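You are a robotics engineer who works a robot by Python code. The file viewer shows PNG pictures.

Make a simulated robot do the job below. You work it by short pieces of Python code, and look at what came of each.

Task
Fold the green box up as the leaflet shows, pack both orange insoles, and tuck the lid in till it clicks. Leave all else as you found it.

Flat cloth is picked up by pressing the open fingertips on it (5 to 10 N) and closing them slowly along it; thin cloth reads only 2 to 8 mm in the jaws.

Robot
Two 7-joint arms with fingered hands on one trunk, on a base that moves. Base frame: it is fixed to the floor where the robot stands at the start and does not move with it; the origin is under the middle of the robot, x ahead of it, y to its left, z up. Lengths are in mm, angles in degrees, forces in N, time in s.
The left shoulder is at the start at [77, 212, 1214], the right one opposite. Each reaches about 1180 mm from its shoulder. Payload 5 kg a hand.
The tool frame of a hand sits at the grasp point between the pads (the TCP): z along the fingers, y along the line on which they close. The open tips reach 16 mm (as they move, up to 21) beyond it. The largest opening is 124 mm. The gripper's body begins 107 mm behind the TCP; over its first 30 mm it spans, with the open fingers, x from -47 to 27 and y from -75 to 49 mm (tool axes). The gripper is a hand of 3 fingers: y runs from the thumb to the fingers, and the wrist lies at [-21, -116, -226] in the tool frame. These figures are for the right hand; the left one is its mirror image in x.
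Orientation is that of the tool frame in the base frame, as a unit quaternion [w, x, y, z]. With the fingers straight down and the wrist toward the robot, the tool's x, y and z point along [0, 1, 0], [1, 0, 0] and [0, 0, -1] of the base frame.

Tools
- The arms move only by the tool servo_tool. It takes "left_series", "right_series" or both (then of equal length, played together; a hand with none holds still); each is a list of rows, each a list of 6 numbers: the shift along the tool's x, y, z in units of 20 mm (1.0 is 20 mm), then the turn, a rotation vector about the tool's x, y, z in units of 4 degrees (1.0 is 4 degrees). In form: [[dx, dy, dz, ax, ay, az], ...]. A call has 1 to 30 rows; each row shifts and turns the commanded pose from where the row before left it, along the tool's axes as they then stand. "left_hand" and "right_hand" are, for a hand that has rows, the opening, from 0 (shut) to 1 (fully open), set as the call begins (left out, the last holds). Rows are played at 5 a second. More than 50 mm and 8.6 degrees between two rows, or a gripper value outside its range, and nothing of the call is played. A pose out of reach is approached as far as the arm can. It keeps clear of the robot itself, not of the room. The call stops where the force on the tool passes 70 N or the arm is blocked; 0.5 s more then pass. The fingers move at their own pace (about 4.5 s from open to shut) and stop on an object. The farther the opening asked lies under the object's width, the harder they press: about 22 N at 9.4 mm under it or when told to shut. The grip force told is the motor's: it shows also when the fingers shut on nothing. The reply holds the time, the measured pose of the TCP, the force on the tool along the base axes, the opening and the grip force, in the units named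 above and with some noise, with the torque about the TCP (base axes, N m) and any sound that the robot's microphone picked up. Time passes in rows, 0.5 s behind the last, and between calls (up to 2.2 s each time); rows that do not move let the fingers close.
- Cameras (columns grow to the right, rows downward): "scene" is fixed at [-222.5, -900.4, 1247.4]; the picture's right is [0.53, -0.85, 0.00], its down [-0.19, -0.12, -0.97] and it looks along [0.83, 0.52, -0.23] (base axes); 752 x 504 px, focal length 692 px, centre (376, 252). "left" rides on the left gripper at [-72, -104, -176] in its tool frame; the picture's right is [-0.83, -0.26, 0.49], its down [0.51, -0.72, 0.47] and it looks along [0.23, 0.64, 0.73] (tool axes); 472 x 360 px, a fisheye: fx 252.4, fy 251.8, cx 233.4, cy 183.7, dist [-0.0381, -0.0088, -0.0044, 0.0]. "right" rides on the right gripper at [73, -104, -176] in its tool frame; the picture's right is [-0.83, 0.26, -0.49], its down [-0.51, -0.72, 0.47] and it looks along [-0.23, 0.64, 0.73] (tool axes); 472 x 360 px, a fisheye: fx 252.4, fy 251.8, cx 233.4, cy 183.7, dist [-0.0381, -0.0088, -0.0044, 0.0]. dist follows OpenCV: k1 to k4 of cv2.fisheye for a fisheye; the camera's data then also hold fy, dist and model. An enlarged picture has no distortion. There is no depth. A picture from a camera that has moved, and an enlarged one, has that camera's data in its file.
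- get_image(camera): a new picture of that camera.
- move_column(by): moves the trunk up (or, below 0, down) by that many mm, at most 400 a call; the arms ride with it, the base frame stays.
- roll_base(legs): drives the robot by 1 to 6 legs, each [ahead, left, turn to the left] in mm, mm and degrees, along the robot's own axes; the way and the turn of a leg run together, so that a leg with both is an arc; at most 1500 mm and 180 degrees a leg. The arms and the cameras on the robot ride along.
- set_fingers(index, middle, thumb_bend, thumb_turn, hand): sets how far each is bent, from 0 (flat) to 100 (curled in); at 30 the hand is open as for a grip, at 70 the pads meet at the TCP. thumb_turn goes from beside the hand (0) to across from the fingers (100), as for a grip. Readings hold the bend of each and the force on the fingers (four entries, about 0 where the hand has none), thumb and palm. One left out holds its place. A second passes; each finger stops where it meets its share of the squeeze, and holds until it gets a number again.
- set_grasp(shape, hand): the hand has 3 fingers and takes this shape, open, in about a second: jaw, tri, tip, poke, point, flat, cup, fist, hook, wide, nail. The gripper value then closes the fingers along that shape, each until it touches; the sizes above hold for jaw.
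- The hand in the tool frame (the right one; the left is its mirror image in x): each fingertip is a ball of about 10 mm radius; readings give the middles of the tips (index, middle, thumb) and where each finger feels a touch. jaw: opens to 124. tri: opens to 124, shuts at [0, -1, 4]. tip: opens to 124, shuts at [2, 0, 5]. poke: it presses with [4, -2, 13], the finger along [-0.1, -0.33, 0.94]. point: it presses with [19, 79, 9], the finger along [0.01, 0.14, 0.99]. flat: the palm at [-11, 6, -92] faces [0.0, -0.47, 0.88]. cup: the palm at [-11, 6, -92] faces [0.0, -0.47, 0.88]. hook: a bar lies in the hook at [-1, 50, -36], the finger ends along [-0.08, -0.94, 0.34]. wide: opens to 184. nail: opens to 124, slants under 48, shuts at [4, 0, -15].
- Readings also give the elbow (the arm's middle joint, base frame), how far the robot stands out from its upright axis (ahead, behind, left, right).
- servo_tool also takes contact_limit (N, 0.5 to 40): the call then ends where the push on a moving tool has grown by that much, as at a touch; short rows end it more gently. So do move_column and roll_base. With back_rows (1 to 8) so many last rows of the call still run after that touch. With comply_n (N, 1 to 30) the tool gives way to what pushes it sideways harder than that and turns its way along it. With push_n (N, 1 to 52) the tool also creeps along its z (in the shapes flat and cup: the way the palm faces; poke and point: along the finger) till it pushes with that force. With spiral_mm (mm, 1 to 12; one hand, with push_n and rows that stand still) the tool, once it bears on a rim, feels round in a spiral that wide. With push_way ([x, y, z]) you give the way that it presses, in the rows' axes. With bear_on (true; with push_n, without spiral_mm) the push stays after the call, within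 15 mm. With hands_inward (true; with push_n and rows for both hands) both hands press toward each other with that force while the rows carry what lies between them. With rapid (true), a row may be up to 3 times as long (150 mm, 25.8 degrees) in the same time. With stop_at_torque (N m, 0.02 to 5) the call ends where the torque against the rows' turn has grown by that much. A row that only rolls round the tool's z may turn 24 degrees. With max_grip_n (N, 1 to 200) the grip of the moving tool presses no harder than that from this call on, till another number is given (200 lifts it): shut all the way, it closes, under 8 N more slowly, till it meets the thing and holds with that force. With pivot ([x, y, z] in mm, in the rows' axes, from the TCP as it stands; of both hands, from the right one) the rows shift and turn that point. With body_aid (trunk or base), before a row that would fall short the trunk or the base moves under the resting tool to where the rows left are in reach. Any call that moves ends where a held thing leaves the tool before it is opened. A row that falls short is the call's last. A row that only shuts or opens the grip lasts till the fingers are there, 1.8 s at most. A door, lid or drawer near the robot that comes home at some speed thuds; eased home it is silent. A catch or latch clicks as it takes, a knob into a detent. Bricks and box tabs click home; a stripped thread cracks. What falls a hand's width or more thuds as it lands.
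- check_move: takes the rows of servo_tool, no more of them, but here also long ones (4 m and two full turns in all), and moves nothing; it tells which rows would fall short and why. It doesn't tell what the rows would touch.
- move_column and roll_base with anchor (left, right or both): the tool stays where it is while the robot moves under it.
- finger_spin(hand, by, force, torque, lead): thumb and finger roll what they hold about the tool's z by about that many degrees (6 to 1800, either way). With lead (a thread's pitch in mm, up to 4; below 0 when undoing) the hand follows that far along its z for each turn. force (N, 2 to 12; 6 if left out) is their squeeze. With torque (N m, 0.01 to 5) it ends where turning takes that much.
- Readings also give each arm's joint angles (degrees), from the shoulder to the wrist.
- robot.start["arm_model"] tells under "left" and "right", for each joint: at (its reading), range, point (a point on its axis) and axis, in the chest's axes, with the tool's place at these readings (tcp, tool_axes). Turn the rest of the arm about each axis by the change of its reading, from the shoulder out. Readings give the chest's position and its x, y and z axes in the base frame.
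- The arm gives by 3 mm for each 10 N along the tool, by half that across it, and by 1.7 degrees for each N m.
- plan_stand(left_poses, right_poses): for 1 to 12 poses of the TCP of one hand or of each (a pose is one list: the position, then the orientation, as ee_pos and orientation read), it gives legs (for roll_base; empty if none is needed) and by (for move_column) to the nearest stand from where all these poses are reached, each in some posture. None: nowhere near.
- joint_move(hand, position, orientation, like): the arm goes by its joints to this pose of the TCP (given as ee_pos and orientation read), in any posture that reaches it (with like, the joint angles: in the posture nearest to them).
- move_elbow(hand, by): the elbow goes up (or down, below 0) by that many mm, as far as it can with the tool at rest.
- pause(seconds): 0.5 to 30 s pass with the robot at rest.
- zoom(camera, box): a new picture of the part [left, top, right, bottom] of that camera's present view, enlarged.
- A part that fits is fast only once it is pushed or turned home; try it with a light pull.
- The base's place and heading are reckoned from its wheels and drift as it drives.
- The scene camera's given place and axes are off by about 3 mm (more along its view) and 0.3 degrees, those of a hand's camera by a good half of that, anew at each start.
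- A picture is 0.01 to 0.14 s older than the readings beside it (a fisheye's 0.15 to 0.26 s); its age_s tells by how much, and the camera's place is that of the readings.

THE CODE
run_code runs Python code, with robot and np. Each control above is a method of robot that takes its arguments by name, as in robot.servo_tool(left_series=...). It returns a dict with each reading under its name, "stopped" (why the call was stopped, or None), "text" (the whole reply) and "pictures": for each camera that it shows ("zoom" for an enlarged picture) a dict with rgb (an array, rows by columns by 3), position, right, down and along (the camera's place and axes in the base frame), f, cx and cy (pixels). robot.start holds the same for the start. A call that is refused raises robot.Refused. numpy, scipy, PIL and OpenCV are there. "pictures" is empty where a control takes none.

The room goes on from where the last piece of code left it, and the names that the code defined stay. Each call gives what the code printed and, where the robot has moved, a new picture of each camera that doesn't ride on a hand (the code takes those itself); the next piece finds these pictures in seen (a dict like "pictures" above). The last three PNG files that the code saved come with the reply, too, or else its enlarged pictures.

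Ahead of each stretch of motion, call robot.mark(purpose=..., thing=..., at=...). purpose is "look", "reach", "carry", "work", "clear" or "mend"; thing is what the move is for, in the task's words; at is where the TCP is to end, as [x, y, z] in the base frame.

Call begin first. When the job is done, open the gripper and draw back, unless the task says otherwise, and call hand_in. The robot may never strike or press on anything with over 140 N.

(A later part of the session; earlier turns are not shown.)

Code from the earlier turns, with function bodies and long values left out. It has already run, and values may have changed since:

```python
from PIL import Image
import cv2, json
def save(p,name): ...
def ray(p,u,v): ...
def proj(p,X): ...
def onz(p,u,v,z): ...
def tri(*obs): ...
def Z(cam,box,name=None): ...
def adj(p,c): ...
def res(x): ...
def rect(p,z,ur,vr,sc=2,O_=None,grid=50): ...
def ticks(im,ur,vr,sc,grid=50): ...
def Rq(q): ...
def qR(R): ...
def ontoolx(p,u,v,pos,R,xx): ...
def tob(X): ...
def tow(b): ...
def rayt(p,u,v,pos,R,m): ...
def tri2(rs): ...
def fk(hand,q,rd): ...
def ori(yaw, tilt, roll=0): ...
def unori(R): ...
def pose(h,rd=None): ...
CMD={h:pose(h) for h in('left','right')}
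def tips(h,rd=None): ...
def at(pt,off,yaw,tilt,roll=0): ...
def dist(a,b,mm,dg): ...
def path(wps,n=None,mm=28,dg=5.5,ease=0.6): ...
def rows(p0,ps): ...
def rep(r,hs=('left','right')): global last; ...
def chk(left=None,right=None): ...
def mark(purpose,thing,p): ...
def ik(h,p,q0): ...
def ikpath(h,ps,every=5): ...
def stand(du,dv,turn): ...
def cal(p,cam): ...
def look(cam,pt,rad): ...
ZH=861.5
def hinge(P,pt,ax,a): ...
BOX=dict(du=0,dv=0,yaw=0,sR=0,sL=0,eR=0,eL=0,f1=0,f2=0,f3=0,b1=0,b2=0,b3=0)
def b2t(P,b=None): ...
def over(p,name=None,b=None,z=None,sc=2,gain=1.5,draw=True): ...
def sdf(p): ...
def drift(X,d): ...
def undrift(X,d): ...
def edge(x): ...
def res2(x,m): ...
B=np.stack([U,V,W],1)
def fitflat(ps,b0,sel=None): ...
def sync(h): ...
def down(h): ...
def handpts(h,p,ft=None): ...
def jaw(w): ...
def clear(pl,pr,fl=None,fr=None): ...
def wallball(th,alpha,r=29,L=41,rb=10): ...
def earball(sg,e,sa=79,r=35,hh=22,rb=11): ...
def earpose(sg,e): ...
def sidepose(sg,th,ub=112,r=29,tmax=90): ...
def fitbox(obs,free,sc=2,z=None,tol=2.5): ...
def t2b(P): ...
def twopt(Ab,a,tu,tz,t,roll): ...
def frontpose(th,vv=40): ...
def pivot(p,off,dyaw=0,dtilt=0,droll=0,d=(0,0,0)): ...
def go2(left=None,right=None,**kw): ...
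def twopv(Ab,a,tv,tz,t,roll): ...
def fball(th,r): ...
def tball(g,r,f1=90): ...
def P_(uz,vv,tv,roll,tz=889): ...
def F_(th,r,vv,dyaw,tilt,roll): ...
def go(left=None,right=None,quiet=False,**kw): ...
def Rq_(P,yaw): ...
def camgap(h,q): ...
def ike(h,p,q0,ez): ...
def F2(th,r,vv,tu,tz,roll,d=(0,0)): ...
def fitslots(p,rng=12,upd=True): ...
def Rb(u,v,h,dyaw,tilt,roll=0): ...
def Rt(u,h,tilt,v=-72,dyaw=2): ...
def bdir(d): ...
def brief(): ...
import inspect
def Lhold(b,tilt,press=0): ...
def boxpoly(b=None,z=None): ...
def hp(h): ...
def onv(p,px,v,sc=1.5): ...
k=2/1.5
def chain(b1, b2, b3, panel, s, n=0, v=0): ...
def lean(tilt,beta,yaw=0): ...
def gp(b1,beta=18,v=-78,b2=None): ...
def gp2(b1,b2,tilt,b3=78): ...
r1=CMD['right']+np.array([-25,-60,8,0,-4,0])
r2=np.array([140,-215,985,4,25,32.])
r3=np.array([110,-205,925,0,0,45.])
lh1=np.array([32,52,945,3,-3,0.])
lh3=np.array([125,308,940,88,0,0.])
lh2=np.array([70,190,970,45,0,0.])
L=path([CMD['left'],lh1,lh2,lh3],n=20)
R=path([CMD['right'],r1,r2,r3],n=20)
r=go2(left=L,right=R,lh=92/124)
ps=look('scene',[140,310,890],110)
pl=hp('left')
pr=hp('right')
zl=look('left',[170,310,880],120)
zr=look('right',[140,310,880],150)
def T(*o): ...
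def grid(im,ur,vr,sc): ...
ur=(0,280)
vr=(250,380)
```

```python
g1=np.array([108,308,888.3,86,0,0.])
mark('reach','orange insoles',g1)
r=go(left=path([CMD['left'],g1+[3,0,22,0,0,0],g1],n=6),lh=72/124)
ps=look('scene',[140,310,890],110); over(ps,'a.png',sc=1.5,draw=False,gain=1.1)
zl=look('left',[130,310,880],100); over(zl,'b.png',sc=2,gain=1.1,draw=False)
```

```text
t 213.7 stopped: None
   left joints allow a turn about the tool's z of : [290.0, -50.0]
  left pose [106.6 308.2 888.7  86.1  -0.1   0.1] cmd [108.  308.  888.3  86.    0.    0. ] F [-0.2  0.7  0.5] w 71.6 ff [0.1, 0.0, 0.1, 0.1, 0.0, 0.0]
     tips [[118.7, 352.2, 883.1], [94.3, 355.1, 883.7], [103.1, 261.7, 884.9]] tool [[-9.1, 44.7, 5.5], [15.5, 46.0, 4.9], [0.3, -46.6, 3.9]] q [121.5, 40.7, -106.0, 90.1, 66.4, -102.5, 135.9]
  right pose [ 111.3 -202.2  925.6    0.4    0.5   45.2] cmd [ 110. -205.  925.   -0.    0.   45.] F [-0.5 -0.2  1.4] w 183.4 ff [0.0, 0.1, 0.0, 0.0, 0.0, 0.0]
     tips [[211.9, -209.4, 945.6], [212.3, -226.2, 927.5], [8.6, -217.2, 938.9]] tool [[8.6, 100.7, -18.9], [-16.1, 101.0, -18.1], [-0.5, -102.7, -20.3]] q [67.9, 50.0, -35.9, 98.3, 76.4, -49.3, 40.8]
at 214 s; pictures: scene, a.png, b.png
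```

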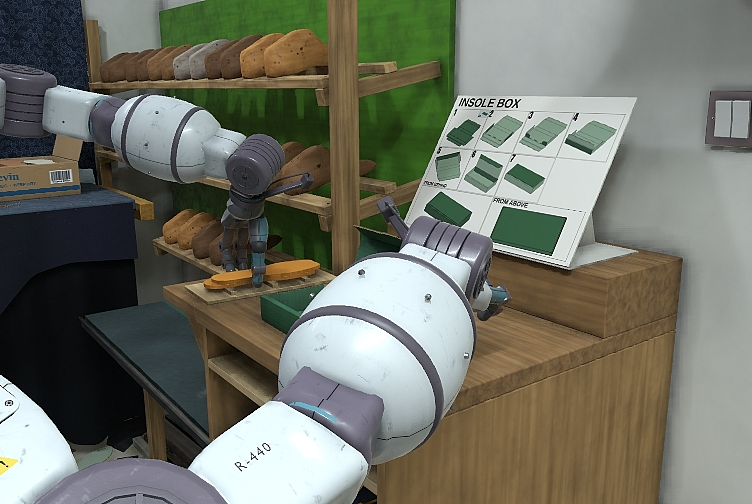

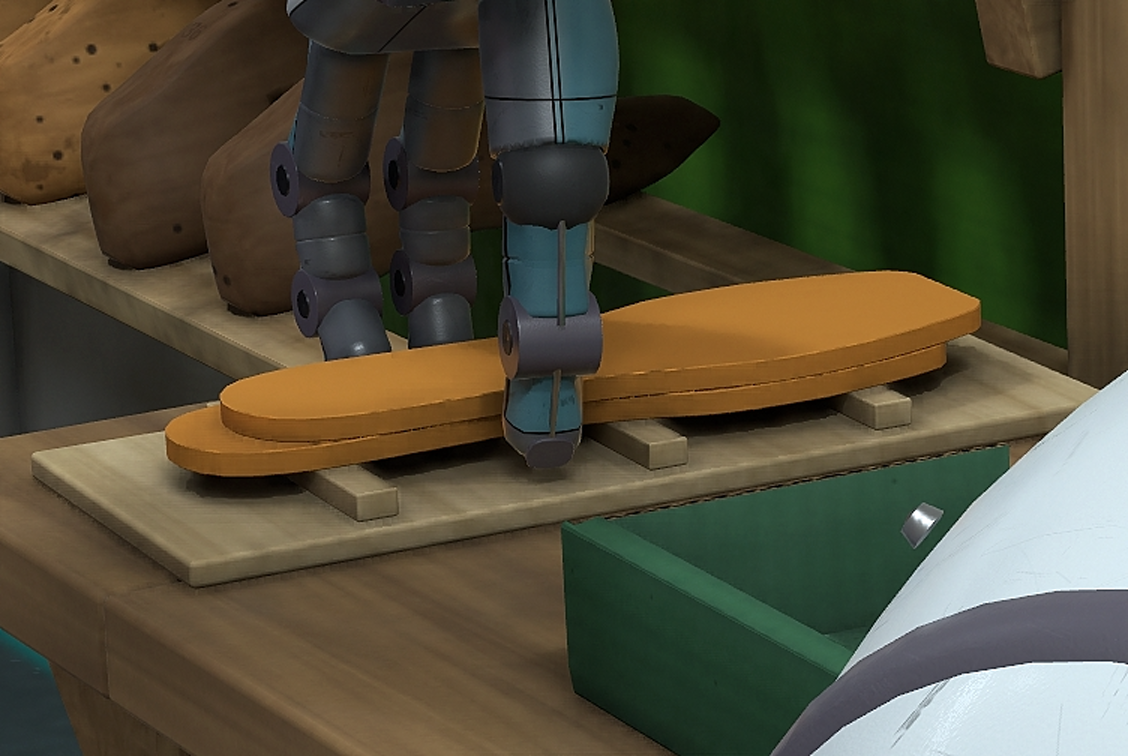

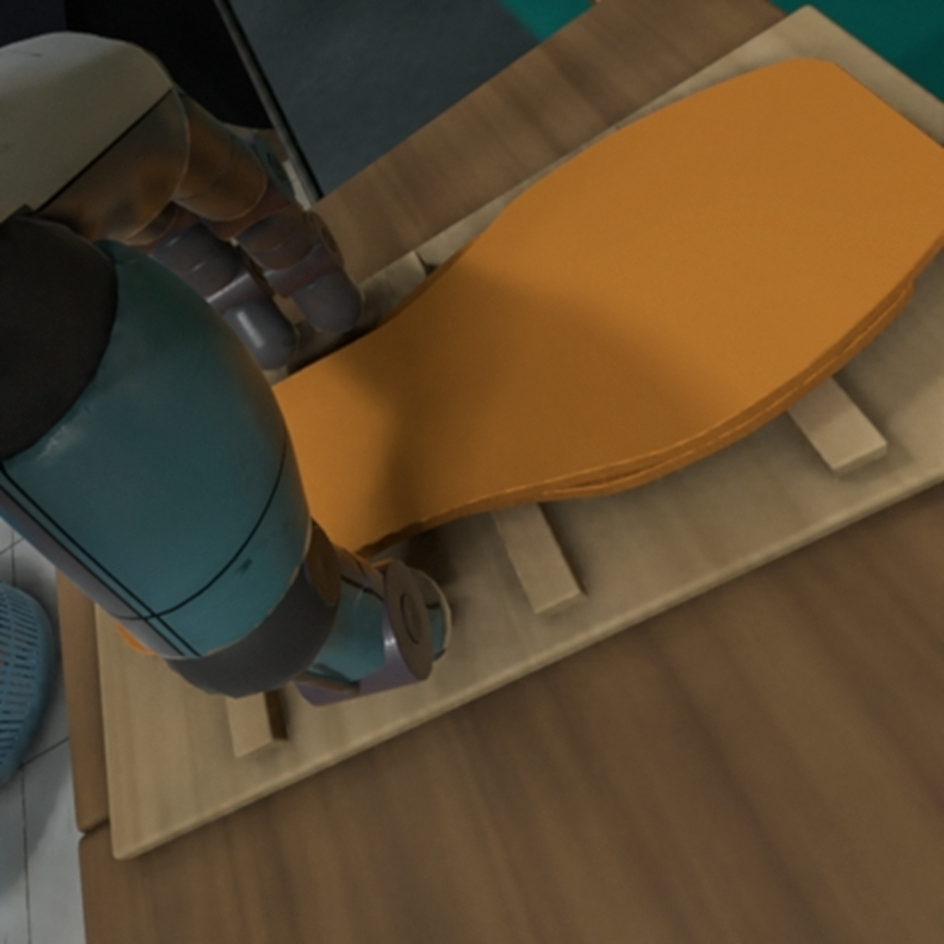

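```python
g2=g1+np.array([0,0,-2,0,0,0])
r=go(left=[g2]*6,lh=0,max_grip_n=16)
zl=look('left',[130,310,880],100); over(zl,'b.png',sc=2,gain=1.1,draw=False)
ps=look('scene',[140,310,890],110); over(ps,'a.png',sc=1.5,draw=False,gain=1.1)
```

```text
t 215.2 stopped: None
   left_mean force : [0.03, 0.33, 0.23]
   left_touch : [[-10.5, 28.6, 5.3], [15.9, 27.2, 2.3], [0.2, -28.7, 2.2]]
   right_mean force : [0.13, 0.33, 0.12]
   left joints allow a turn about the tool's z of : [280.0, -50.0]
  left pose [106.5 308.9 886.6  86.1  -0.1   0.1] cmd [108.  308.  886.3  86.    0.    0. ] F [-0.9  0.2  0.1] w 51.5 ff [8.6, 4.8, 0.0, 0.0, 13.8, 0.1]
     tips [[117.3, 343.2, 881.7], [93.4, 344.7, 881.2], [103.8, 271.8, 882.7]] tool [[-8.4, 34.9, 4.8], [15.5, 34.8, 5.3], [0.2, -37.2, 4.0]] q [121.2, 40.7, -106.0, 89.9, 66.2, -102.3, 135.9]
  right pose [ 111.2 -202.2  925.1    0.4    0.5   45.2] cmd [ 110. -205.  925.   -0.    0.   45.] F [-0.8  0.2 -0.4] w 183.4 ff [0.0, 0.1, 0.1, 0.0, 0.0, 0.0]
     tips [[211.8, -209.3, 945.1], [212.2, -226.2, 927.0], [8.4, -217.1, 938.4]] tool [[8.6, 100.7, -18.9], [-16.1, 101.0, -18.1], [-0.5, -102.7, -20.3]] q [67.9, 50.0, -35.9, 98.3, 76.4, -49.2, 40.7]
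at 215 s; pictures: scene, b.png, a.png
```

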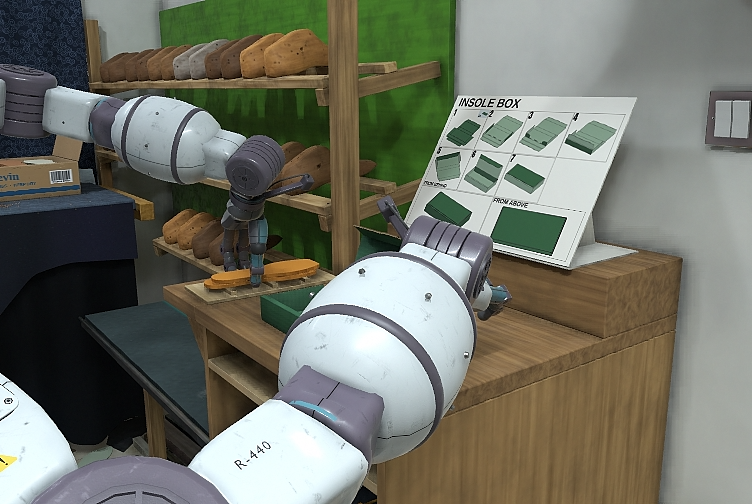

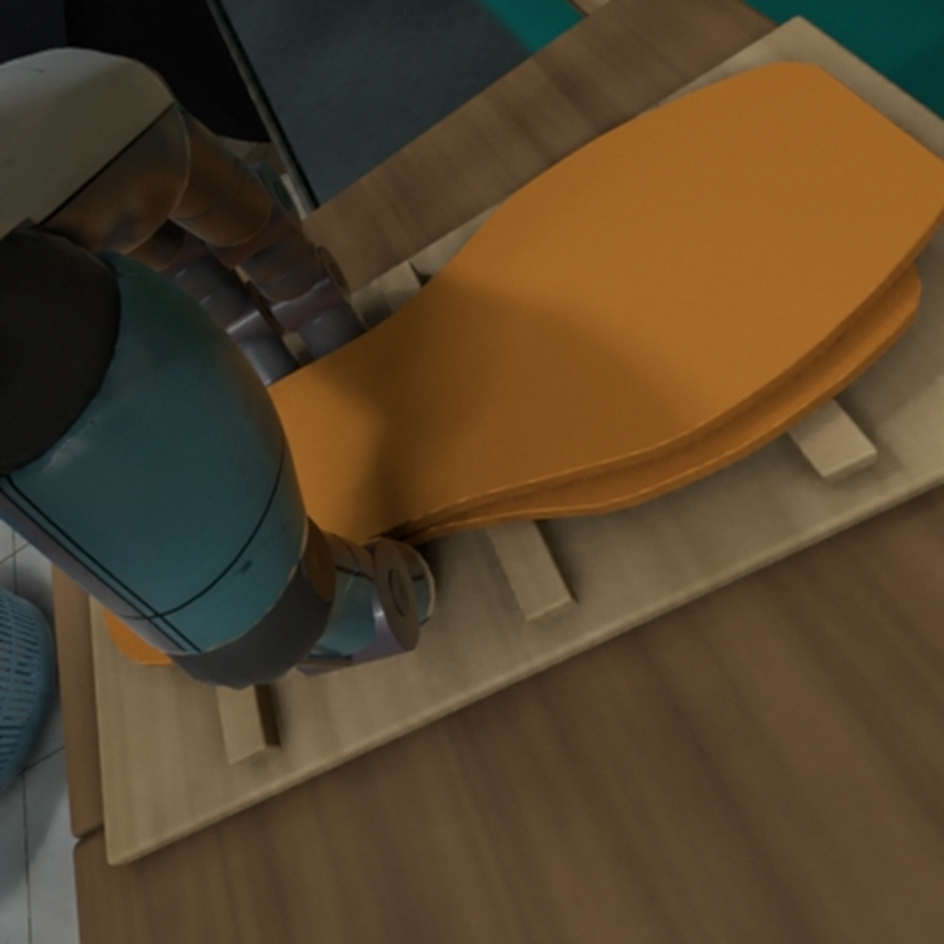

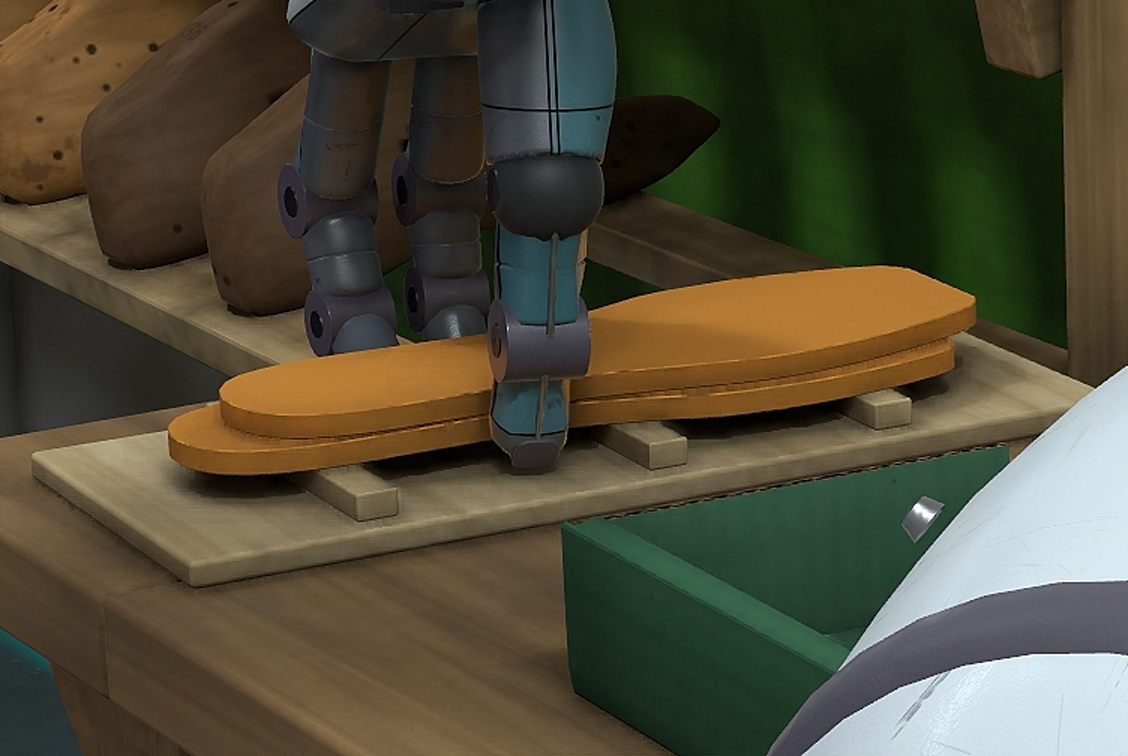

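```python
g3=g2+np.array([-3,-4,50,0,0,0])
mark('carry','orange insoles',np.array([100,10,882.]))
r=go(left=path([g2,g2+[0,0,15,0,0,0],g3],n=7))
ps=look('scene',[140,310,915],110); over(ps,'a.png',sc=1.5,draw=False,gain=1.1)
pl=hp('left'); pr=hp('right')
ur=(0,280);vr=(240,370)
zr=look('right',[120,-20,890],190); over(zr,'c.png',sc=2,gain=1.3)
z0=pose('left')[2]
Image.fromarray(np.hstack([grid(rect(p,z,ur,vr,3),ur,vr,3) for p,z in((pl,z0+4.4),(pl,z0-2.6),(ps,z0+4.4))])).save('b.png')
```

```text
t 217.1 stopped: None
   left_touch : [[-9.5, 27.5, 4.7], [15.5, 27.1, 2.5], [-0.5, -29.7, 4.6]]
   left joints allow a turn about the tool's z of : [290.0, -50.0]
  left pose [104.9 305.  936.5  86.1  -0.1   0.1] cmd [105.  304.  936.3  86.    0.    0. ] F [-0.9 -0.2 -0.5] w 50.4 ff [8.8, 5.2, 0.0, 0.0, 14.8, 0.0]
     tips [[116.3, 338.0, 932.0], [91.5, 339.6, 932.2], [103.3, 267.2, 931.7]] tool [[-9.1, 33.7, 4.4], [15.8, 33.6, 4.2], [-1.0, -37.8, 4.9]] q [123.8, 41.3, -103.6, 91.4, 67.7, -106.2, 134.5]
  right pose [ 111.2 -202.2  925.     0.4    0.5   45.2] cmd [ 110. -205.  925.   -0.    0.   45.] F [-0.4  0.8  1.2] w 183.4 ff [0.0, 0.1, 0.0, 0.0, 0.0, 0.0]
     tips [[211.8, -209.3, 945.0], [212.2, -226.2, 926.9], [8.4, -217.1, 938.3]] tool [[8.6, 100.7, -18.9], [-16.1, 101.0, -18.1], [-0.5, -102.7, -20.3]] q [67.9, 50.0, -35.9, 98.3, 76.4, -49.2, 40.7]
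at 217 s; pictures: scene, a.png, c.png, b.png
```

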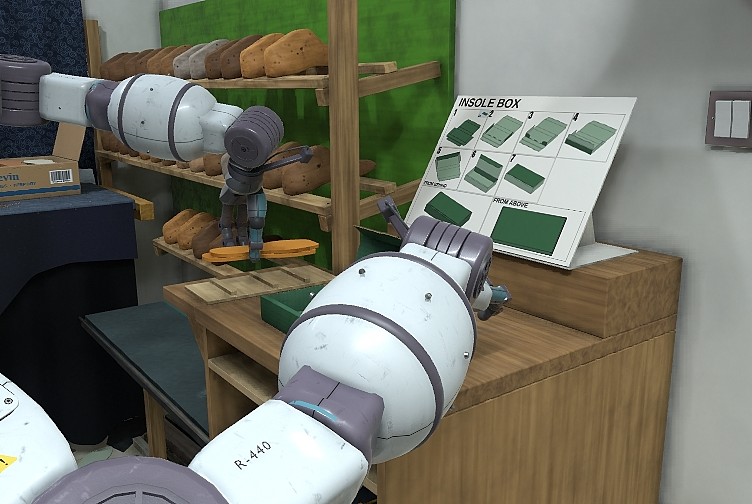

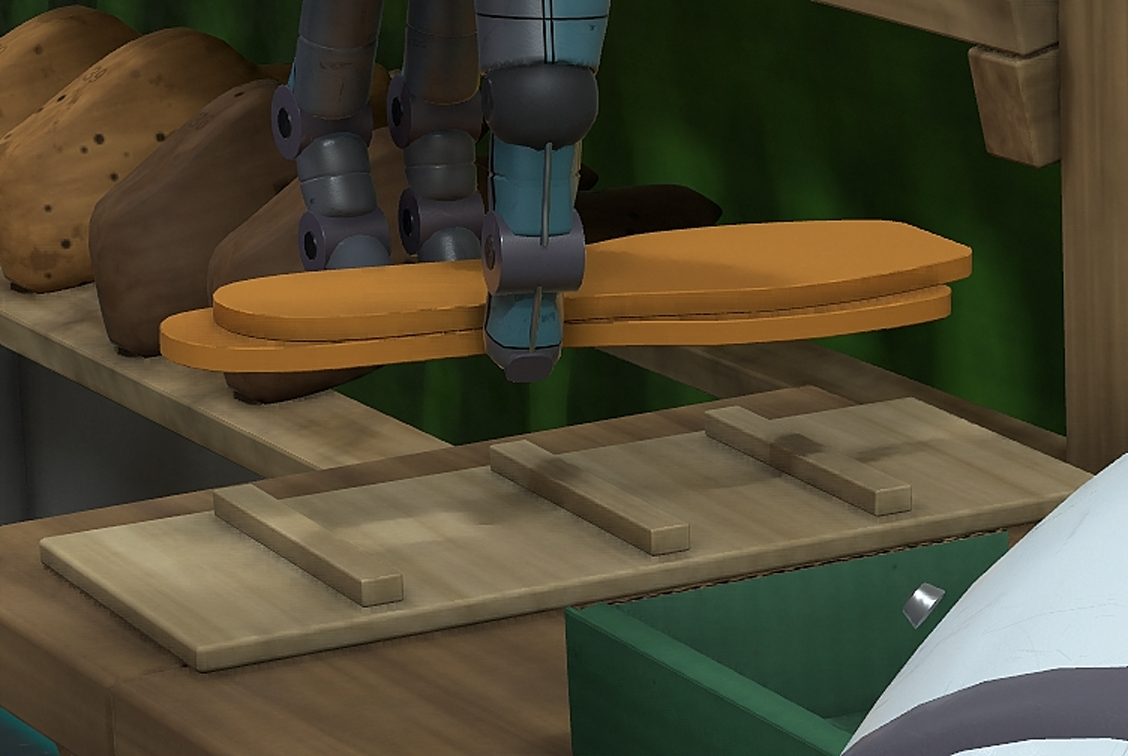

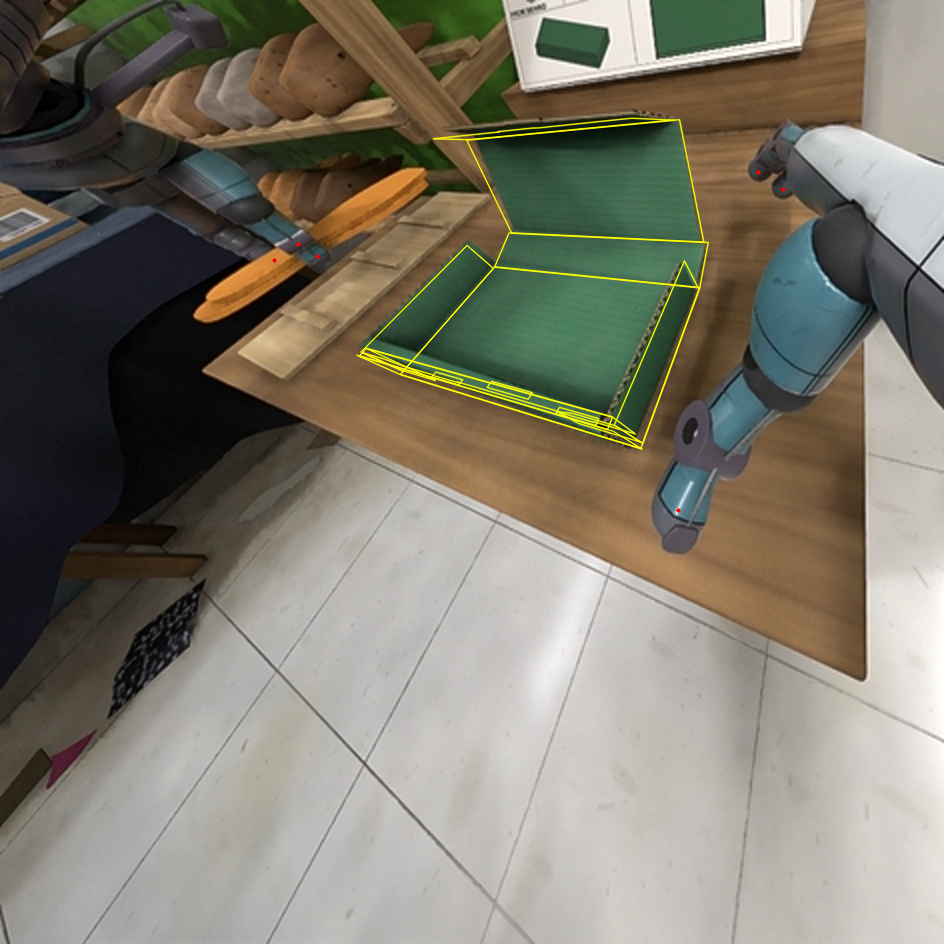

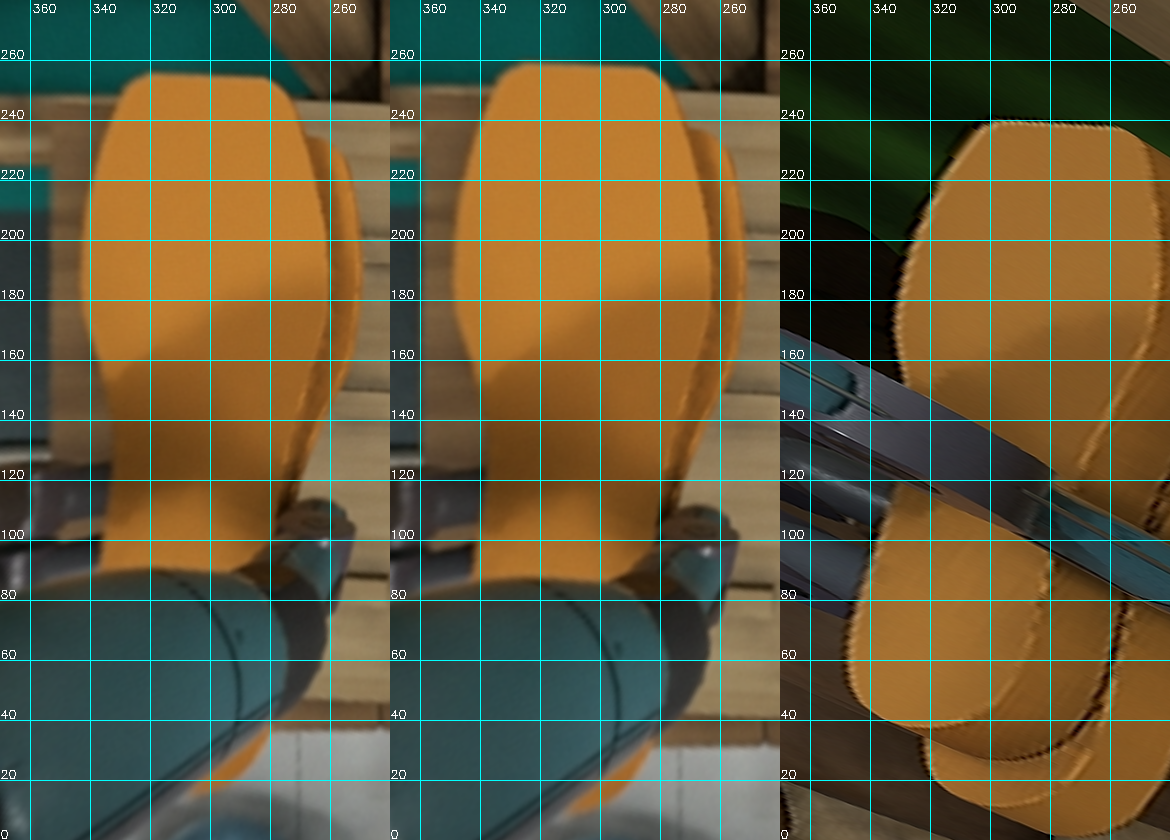

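```python
zr=cal(Z('right',[20,90,260,340]),'right'); over(zr,'c.png',sc=2,gain=1.3,draw=False)
ps=look('scene',[70,90,890],70); over(ps,'a.png',sc=1.5,gain=1.5)
```

```text
at 217 s; pictures: c.png, a.png
```

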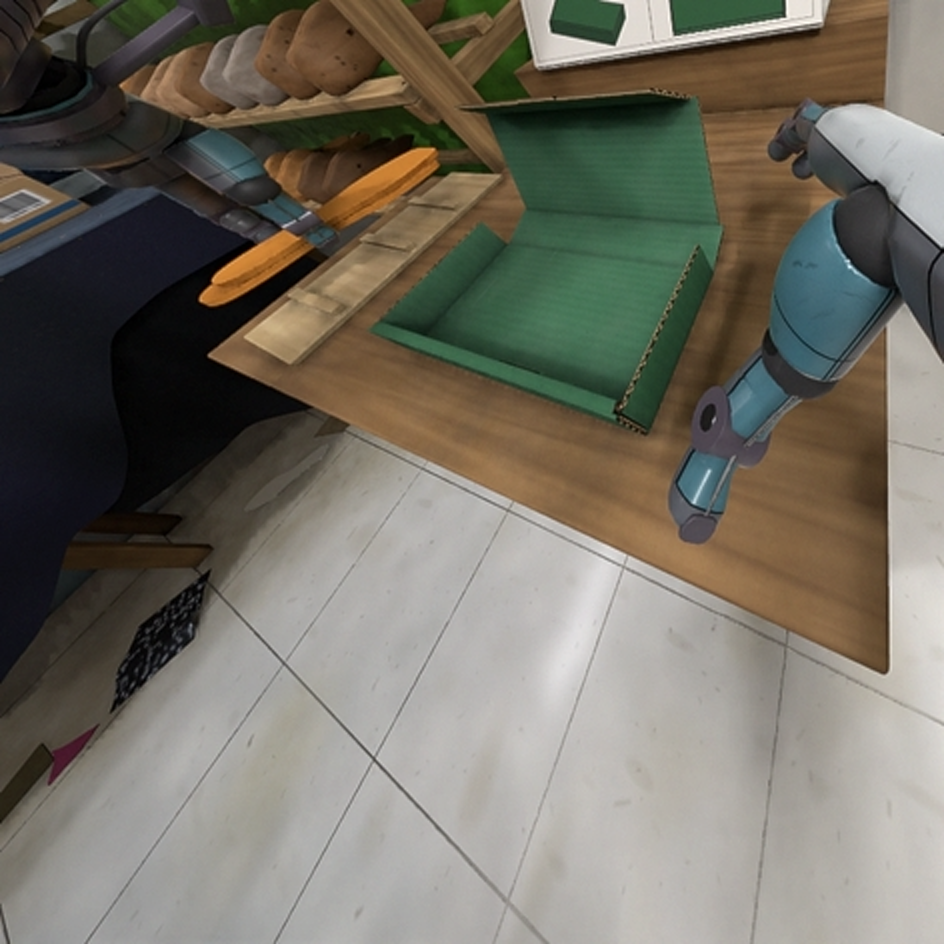

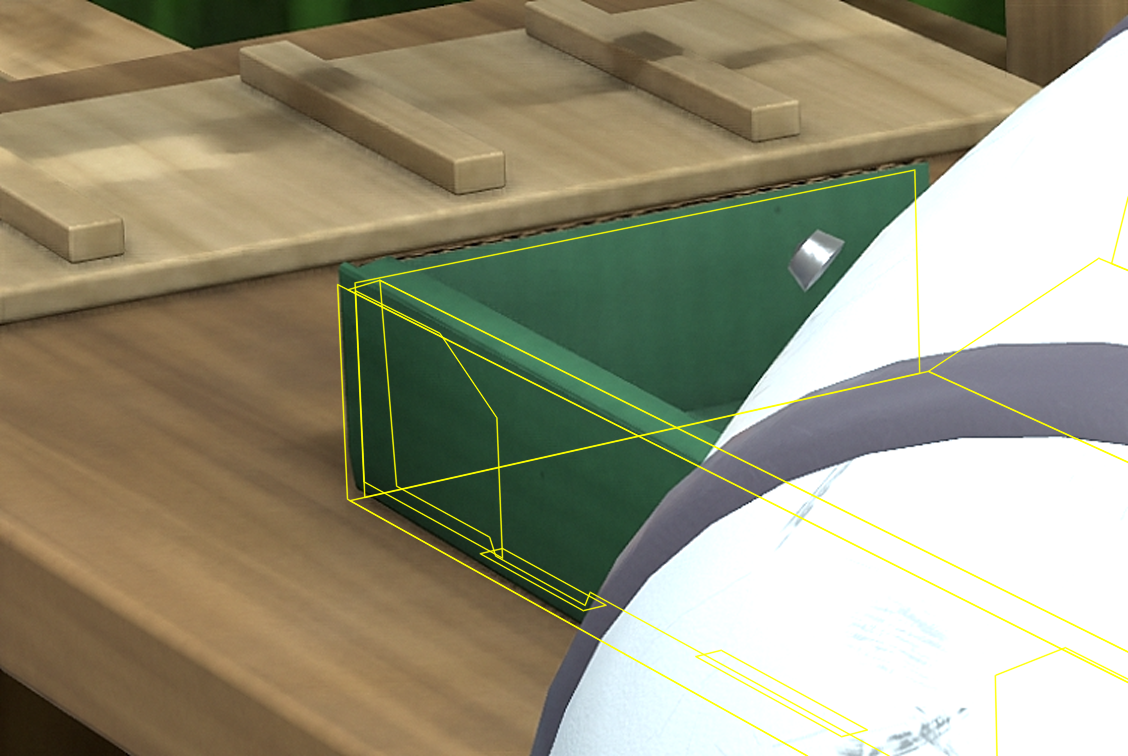

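```python
obs=[(zr,(646,434),'front',3),(zr,(698,246),'sideR',2),(zr,(721,228),'back',2),(zr,(698,97),'lid',2),(zr,(461,107),'tuck',1),(zr,(481,222),'sideL',2),(zr,(371,330),'front',1),(zr,(616,420),'front',2),(zr,(652,91),'tuck',6),(ps,(925*k,160*k),'sideL',2),(ps,(345*k,266*k),'front',1)]
fitbox(obs,['du','dv','yaw','b1','b2','b3'],tol=6)
h1=Rb(159,31.5,936-ZH,-2,0)
L=path([CMD['left'],[85,255,940,50,0,0],[85,150,941,12,0,0],h1],n=20)
def stack(p):
    Q=np.array([[153,25],[153,-28],[132,-48],[85,-51],[85,42],[-90,0],[-70,30],[-70,-25]],float)
    return hinge(np.c_[Q,np.zeros(len(Q))],np.zeros(3),[0,0,1],p[3]-86)+p[:3]
E=np.array([chain(BOX['b1'],BOX['b2'],BOX['b3'],'lid',s,0,v) for s in np.arange(0,114,5) for v in np.arange(-127,128,5)])
print([int(np.linalg.norm(stack(p)[:,None]-E[None],axis=2).min()) for p in L],clear(h1,CMD['right']))
r=go(left=L)
pl=hp('left'); over(pl,'b.png',gain=1.2); pr=hp('right'); over(pr,'c.png',gain=1.2)
```

```text
{'du': -53.1, 'dv': -14.3, 'yaw': -2.0, 'b1': 20.2, 'b2': 46.2, 'b3': 75.5} res mm [-0.4  1.7 -1.6 -1.1  1.6 -2.2  2.3  0.1 -1.2  0.7 -0.4 -0.5 -2.8 -0.1 -1.  -0.6  0.5 -0.5  1.5 -0.1  0.8  0.2]
[144, 134, 121, 107, 93, 80, 62, 49, 49, 32, 39, 51, 62, 71, 76, 76, 74, 71, 69, 67] (187, 13, 13)
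t 221.8 stopped: None
   left_touch : [[-9.8, 26.9, 5.1], [15.6, 27.6, 3.3], [-0.1, -29.2, 3.7]]
   left joints allow a turn about the tool's z of : [210.0, -120.0]
  left pose [107.1  18.3 934.4  -4.   -0.    0. ] cmd [107.   16.9 936.   -4.    0.    0. ] F [-0.8  0.3 -0.8] w 49.7 ff [8.9, 5.4, 0.0, 0.0, 15.3, 0.1]
     tips [[140.0, 6.8, 930.0], [141.7, 31.7, 930.2], [70.0, 19.8, 930.6]] tool [[-9.1, 33.7, 4.4], [15.8, 33.6, 4.2], [-1.1, -37.1, 3.8]] q [125.6, 32.3, -105.5, 102.2, 56.0, -65.2, 77.8]
  right pose [ 110.8 -203.2  925.5    0.4    0.5   45.2] cmd [ 110. -205.  925.   -0.    0.   45.] F [ 0.7  0.5 -0.4] w 183.4 ff [0.0, 0.1, 0.0, 0.1, 0.0, 0.0]
     tips [[211.4, -210.4, 945.5], [211.9, -227.3, 927.4], [8.1, -218.2, 938.8]] tool [[8.6, 100.7, -18.9], [-16.1, 101.0, -18.1], [-0.5, -102.7, -20.3]] q [67.8, 50.0, -35.9, 98.3, 76.4, -49.1, 40.7]
at 222 s; pictures: scene, b.png, c.png
```

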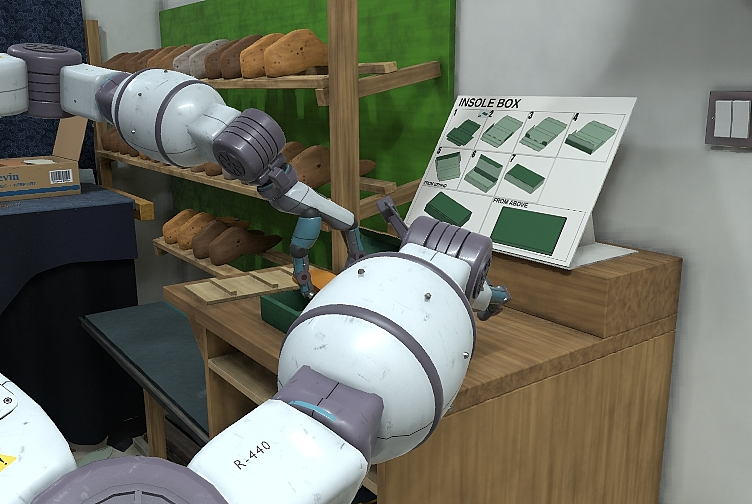

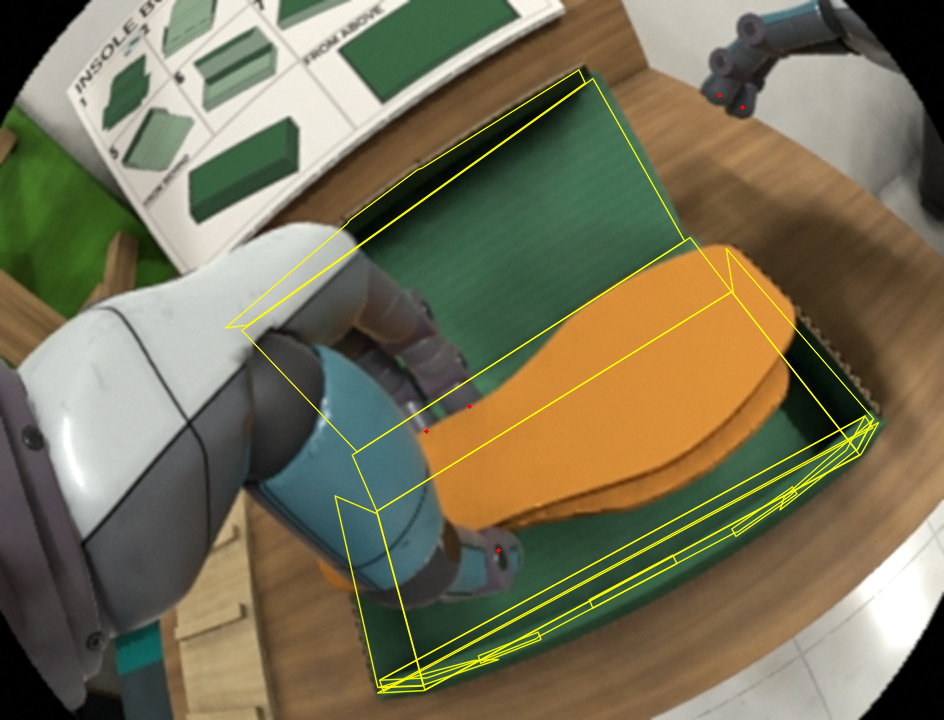

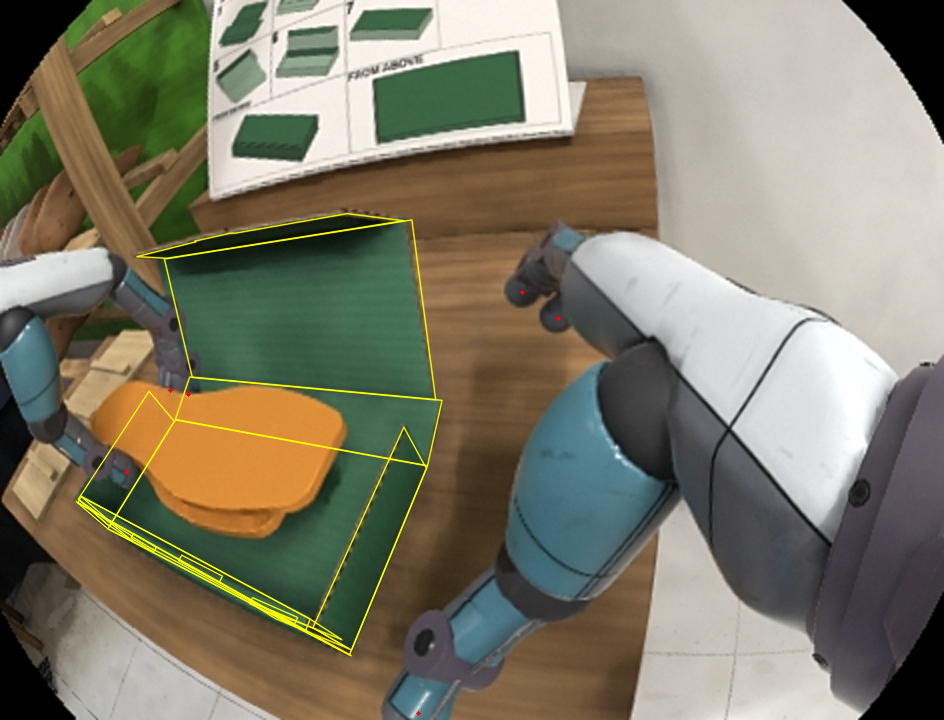

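```python
obs=[(pl,(884,421),'front',2),(pl,(377,698),'front',1),(pl,(590,67),'tuck',6),(pl,(601,77),'lid',2),(pl,(863,460),'front',3),(pr,(350,654),'front',3),(pr,(408,427),'sideR',2),(pr,(138,256),'tuck',1)]
fitbox(obs,['du','dv','yaw','b2'],tol=6)
for a,b in(((724,245),(346,424)),((794,318),(311,498))):
    X,e=T((pl,2,*a),(pr,2,*b));print(t2b(X).round(1),e)
print(t2b(pose('left')[:3]))
for px,z in(((788,385),923),((640,508),927),((320,575),936),((352,590),936)):print(t2b(tob(onz(pl,px[0]/2,px[1]/2,z))).round(1))
for px,z in(((610,290),933),((650,266),932)):print(t2b(tob(onz(pl,px[0]/2,px[1]/2,z))).round(1))
```

```text
{'du': -54.2, 'dv': -16.4, 'yaw': -2.5, 'b2': 46.8} res mm [-0.5  0.7  0.8 -2.9 -1.3  0.2 -0.7 -0.5  0.5 -1.9  0.5  2.2 -1.2  1.5 -1.   0.1]
[ 189.6 -116.4  931.5] [1.3, 1.3]
[ 143.5 -118.3  929. ] [1.8, 1.8]
[159.7  35.2 934.4]
[121.2 -98.7 923. ]
[110.9 -22.5 927. ]
[145.7 125.7 936. ]
[131.3 107.4 936. ]
[203.8 -59.  933. ]
[203.9 -81.5 932. ]
at 222 s; pictures: none, as the robot has not moved
```

```python
h2=CMD['left']+bdir([-1,-3.5,0]); h3=h2.copy(); h2[2]=918; h3[2]=883.5
mark('carry','orange insoles',h3)
r=go(left=path([CMD['left'],h2,h3],n=8))
pl=hp('left'); over(pl,'b.png',gain=1.2); pr=hp('right'); over(pr,'c.png',gain=1.2)
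```

```text
t 223.9 stopped: None
   left_touch : [[-9.6, 27.1, 5.0], [15.4, 26.3, 2.9], [-1.2, -30.6, 1.9]]
   left joints allow a turn about the tool's z of : [210.0, -120.0]
  left pose [104.8  14.4 882.8  -4.   -0.    0. ] cmd [105.9  13.4 883.5  -4.    0.    0. ] F [-0.7  0.2 -0.4] w 49.7 ff [9.1, 5.2, 0.0, 0.0, 15.2, 0.1]
     tips [[137.8, 3.0, 878.4], [139.4, 27.8, 878.6], [67.7, 15.9, 879.0]] tool [[-9.1, 33.7, 4.4], [15.8, 33.6, 4.2], [-1.1, -37.1, 3.8]] q [121.7, 31.4, -106.9, 101.1, 51.3, -63.3, 80.2]
  right pose [ 110.8 -203.5  925.4    0.4    0.5   45.2] cmd [ 110. -205.  925.   -0.    0.   45.] F [-0.2  0.8  0.7] w 183.4 ff [0.0, 0.0, 0.0, 0.1, 0.1, 0.0]
     tips [[211.4, -210.7, 945.4], [211.9, -227.5, 927.3], [8.1, -218.4, 938.7]] tool [[8.6, 100.7, -18.9], [-16.1, 101.0, -18.1], [-0.5, -102.7, -20.3]] q [67.7, 50.0, -36.0, 98.3, 76.4, -49.1, 40.7]
at 224 s; pictures: scene, b.png, c.png
```

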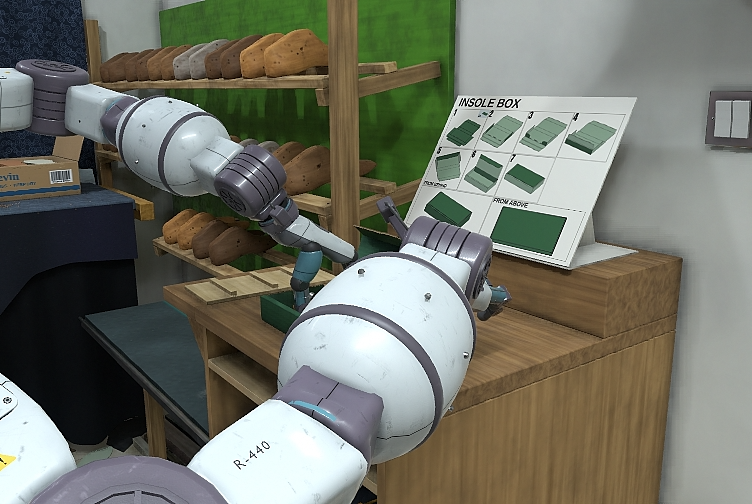

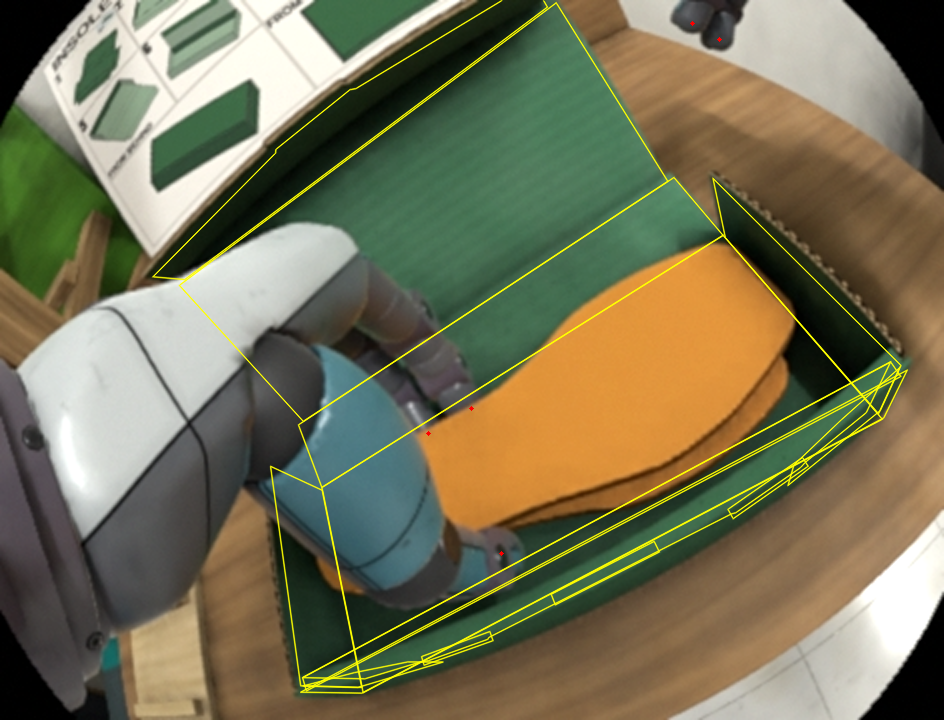

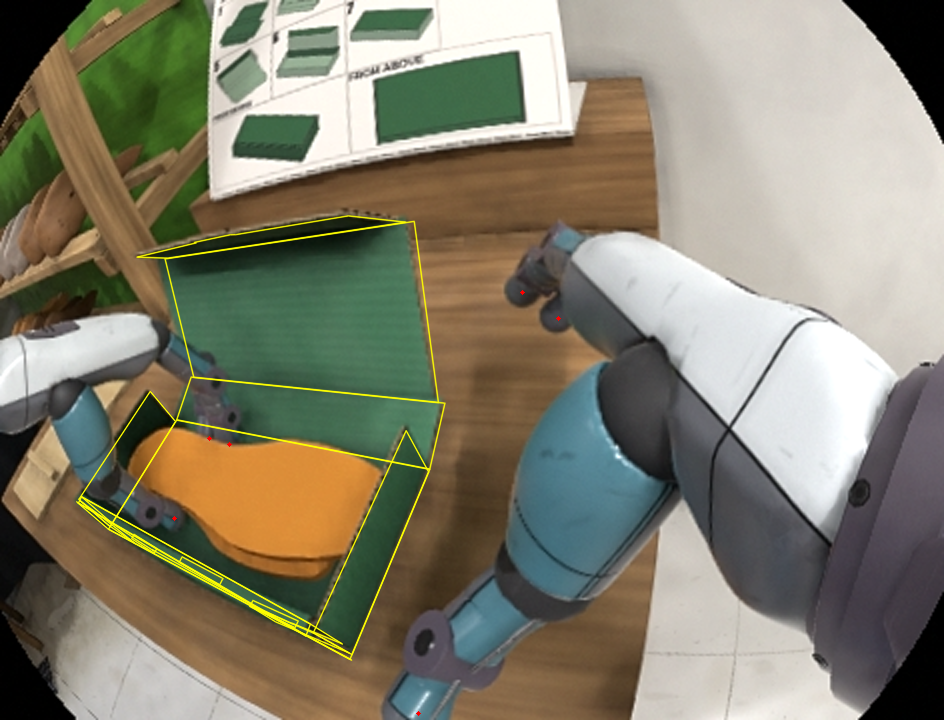

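```python
pp=dict(pl); pp['position']=np.array(pl['position'])+B@np.array([2.3,3.9,51.6])
pR=pose('right');RR=ori(*pR[3:])
def ontool(p,px,x,sc=2):
    o,d=ray(p,px[0]/sc,px[1]/sc);o2=RR.T@(tob(o)-pR[:3]);d2=RR.T@(B.T@d);return (o2+d2*(x-o2[0])/d2[0]).round(1)
print(ontool(pp,(718,92),8.6),ontool(pp,(721,59),19),ontool(pp,(750,29),20))
ps=look('scene',[190,-225,960],60); over(ps,'a.png',sc=1.5,gain=1.3,draw=False)
zr=look('right',[205,-215,950],50); over(zr,'c.png',sc=1.5,gain=1.3,draw=False)
```

```text
[  8.6 103.8 -19.4] [ 19.  101.  -40.1] [ 20.   86.6 -65.9]
at 224 s; pictures: a.png, c.png
```

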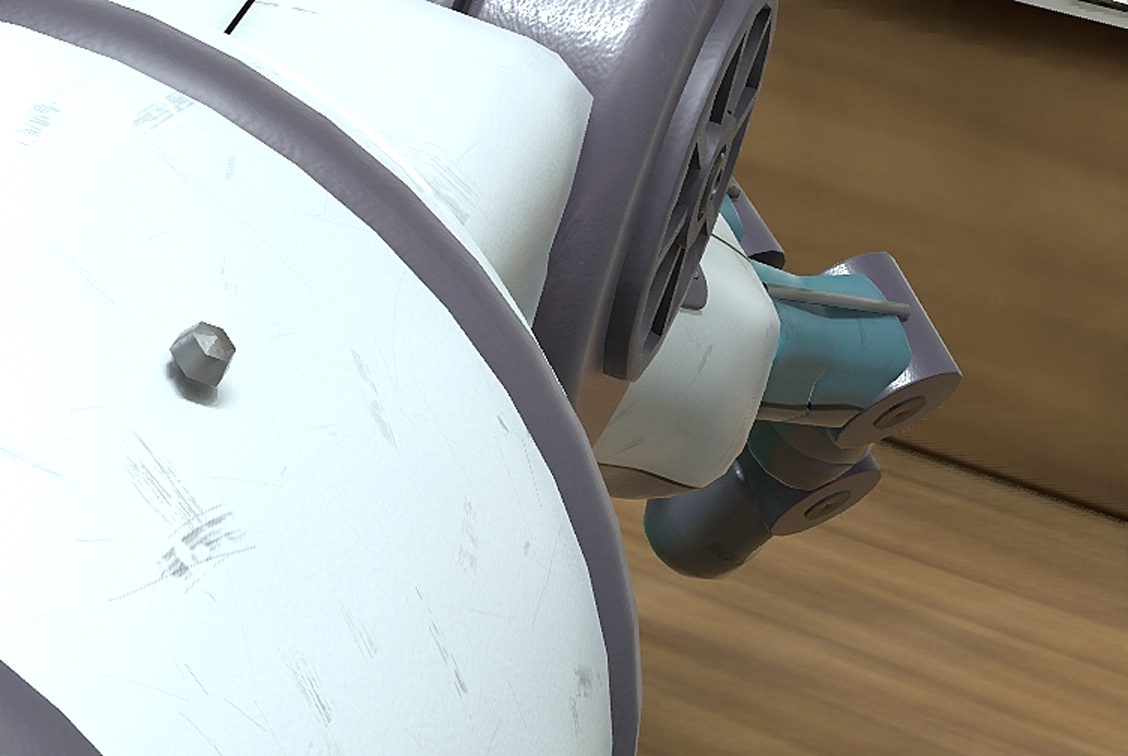

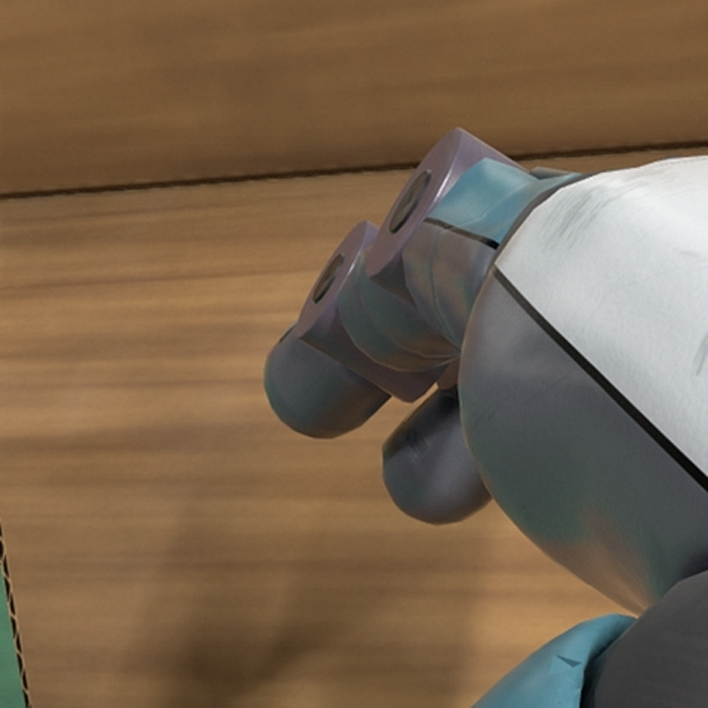

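```python
h4=h3-np.array([0,0,1.5,0,0,0])
l_up=Rb(160,45,190,0,5)
mark('clear','orange insoles',l_up)
r=go(left=[h4]*4,lh=65/124,quiet=True)
def atb(u,v,h,off,dyaw,tilt,roll): return at(b2t([u,v,ZH+h]),off,BOX['yaw']+dyaw,tilt,roll)
IO=[8.6,101,-19]
s1=atb(275,-119,31,IO,0,0,55); s0=atb(275,-150,48,IO,0,0,54)
L=path([h4,h4+[1,0,45,0,0,0],l_up],n=11); R=path([CMD['right'],s0,s1],n=11)
print([clear(a,b)[0] for a,b in zip(L,R)])
mark('reach','green box back wall',s1)
r=go2(left=L,right=R)
pl=hp('left'); over(pl,'b.png',gain=1.2); pr=hp('right'); over(pr,'c.png',gain=1.2)
print([t2b(t).round(1) for t in tips('right')])
```

```text
t 225.2 stopped: None
   left_mean force : [0.06, -0.11, -0.2]
   right_mean force : [-0.15, 0.01, 0.13]
   left joints allow a turn about the tool's z of : [210.0, -120.0]
[181, 179, 178, 179, 181, 181, 185, 192, 199, 206, 210]
t 227.9 stopped: None
   right_touch : [None, None, [5.3, -88.6, -19.0]]
   left joints allow a turn about the tool's z of : [220.0, -120.0]
   right joints allow a turn about the tool's z of : [150.0, -180.0]
t 227.9 stopped: None
   right_touch : [None, None, [5.3, -88.6, -19.0]]
   left joints allow a turn about the tool's z of : [220.0, -120.0]
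   right joints allow a turn about the tool's z of : [150.0, -180.0]
  left pose [ 107.1   31.  1050.7   -2.7    4.9   -0.1] cmd [ 107.8   28.1 1051.5   -2.5    5.     0. ] F [ 0.5  0.7 -0.2] w 65.0 ff [0.0, 0.0, 0.1, 0.0, 0.0, 0.0]
     tips [[148.2, 19.8, 1049.1], [149.9, 44.8, 1049.1], [63.5, 32.9, 1042.7]] tool [[-9.3, 41.3, 5.2], [15.8, 41.8, 5.2], [-0.2, -44.2, 4.2]] q [132.6, 35.2, -101.5, 105.8, 59.0, -69.9, 76.7]
  right pose [ 116.  -124.9  873.1   -2.3    0.2   55. ] cmd [ 115.1 -125.7  874.6   -2.5    0.    55. ] F [-0.3 -0.6  0.3] w 183.4 ff [0.1, 0.0, 0.0, 0.0, 0.5, 0.0]
     tips [[216.2, -139.7, 891.2], [215.9, -153.2, 870.5], [12.7, -137.5, 884.2]] tool [[8.6, 100.7, -18.9], [-16.1, 101.0, -18.1], [-0.5, -102.7, -20.3]] q [62.2, 42.6, -36.3, 97.0, 72.1, -39.9, 45.4]
[array([ 275.6, -117.9,  891.2]), array([ 276. , -131.4,  870.5]), array([  72.3, -124.6,  884.2])]
at 228 s; pictures: scene, b.png, c.png
```

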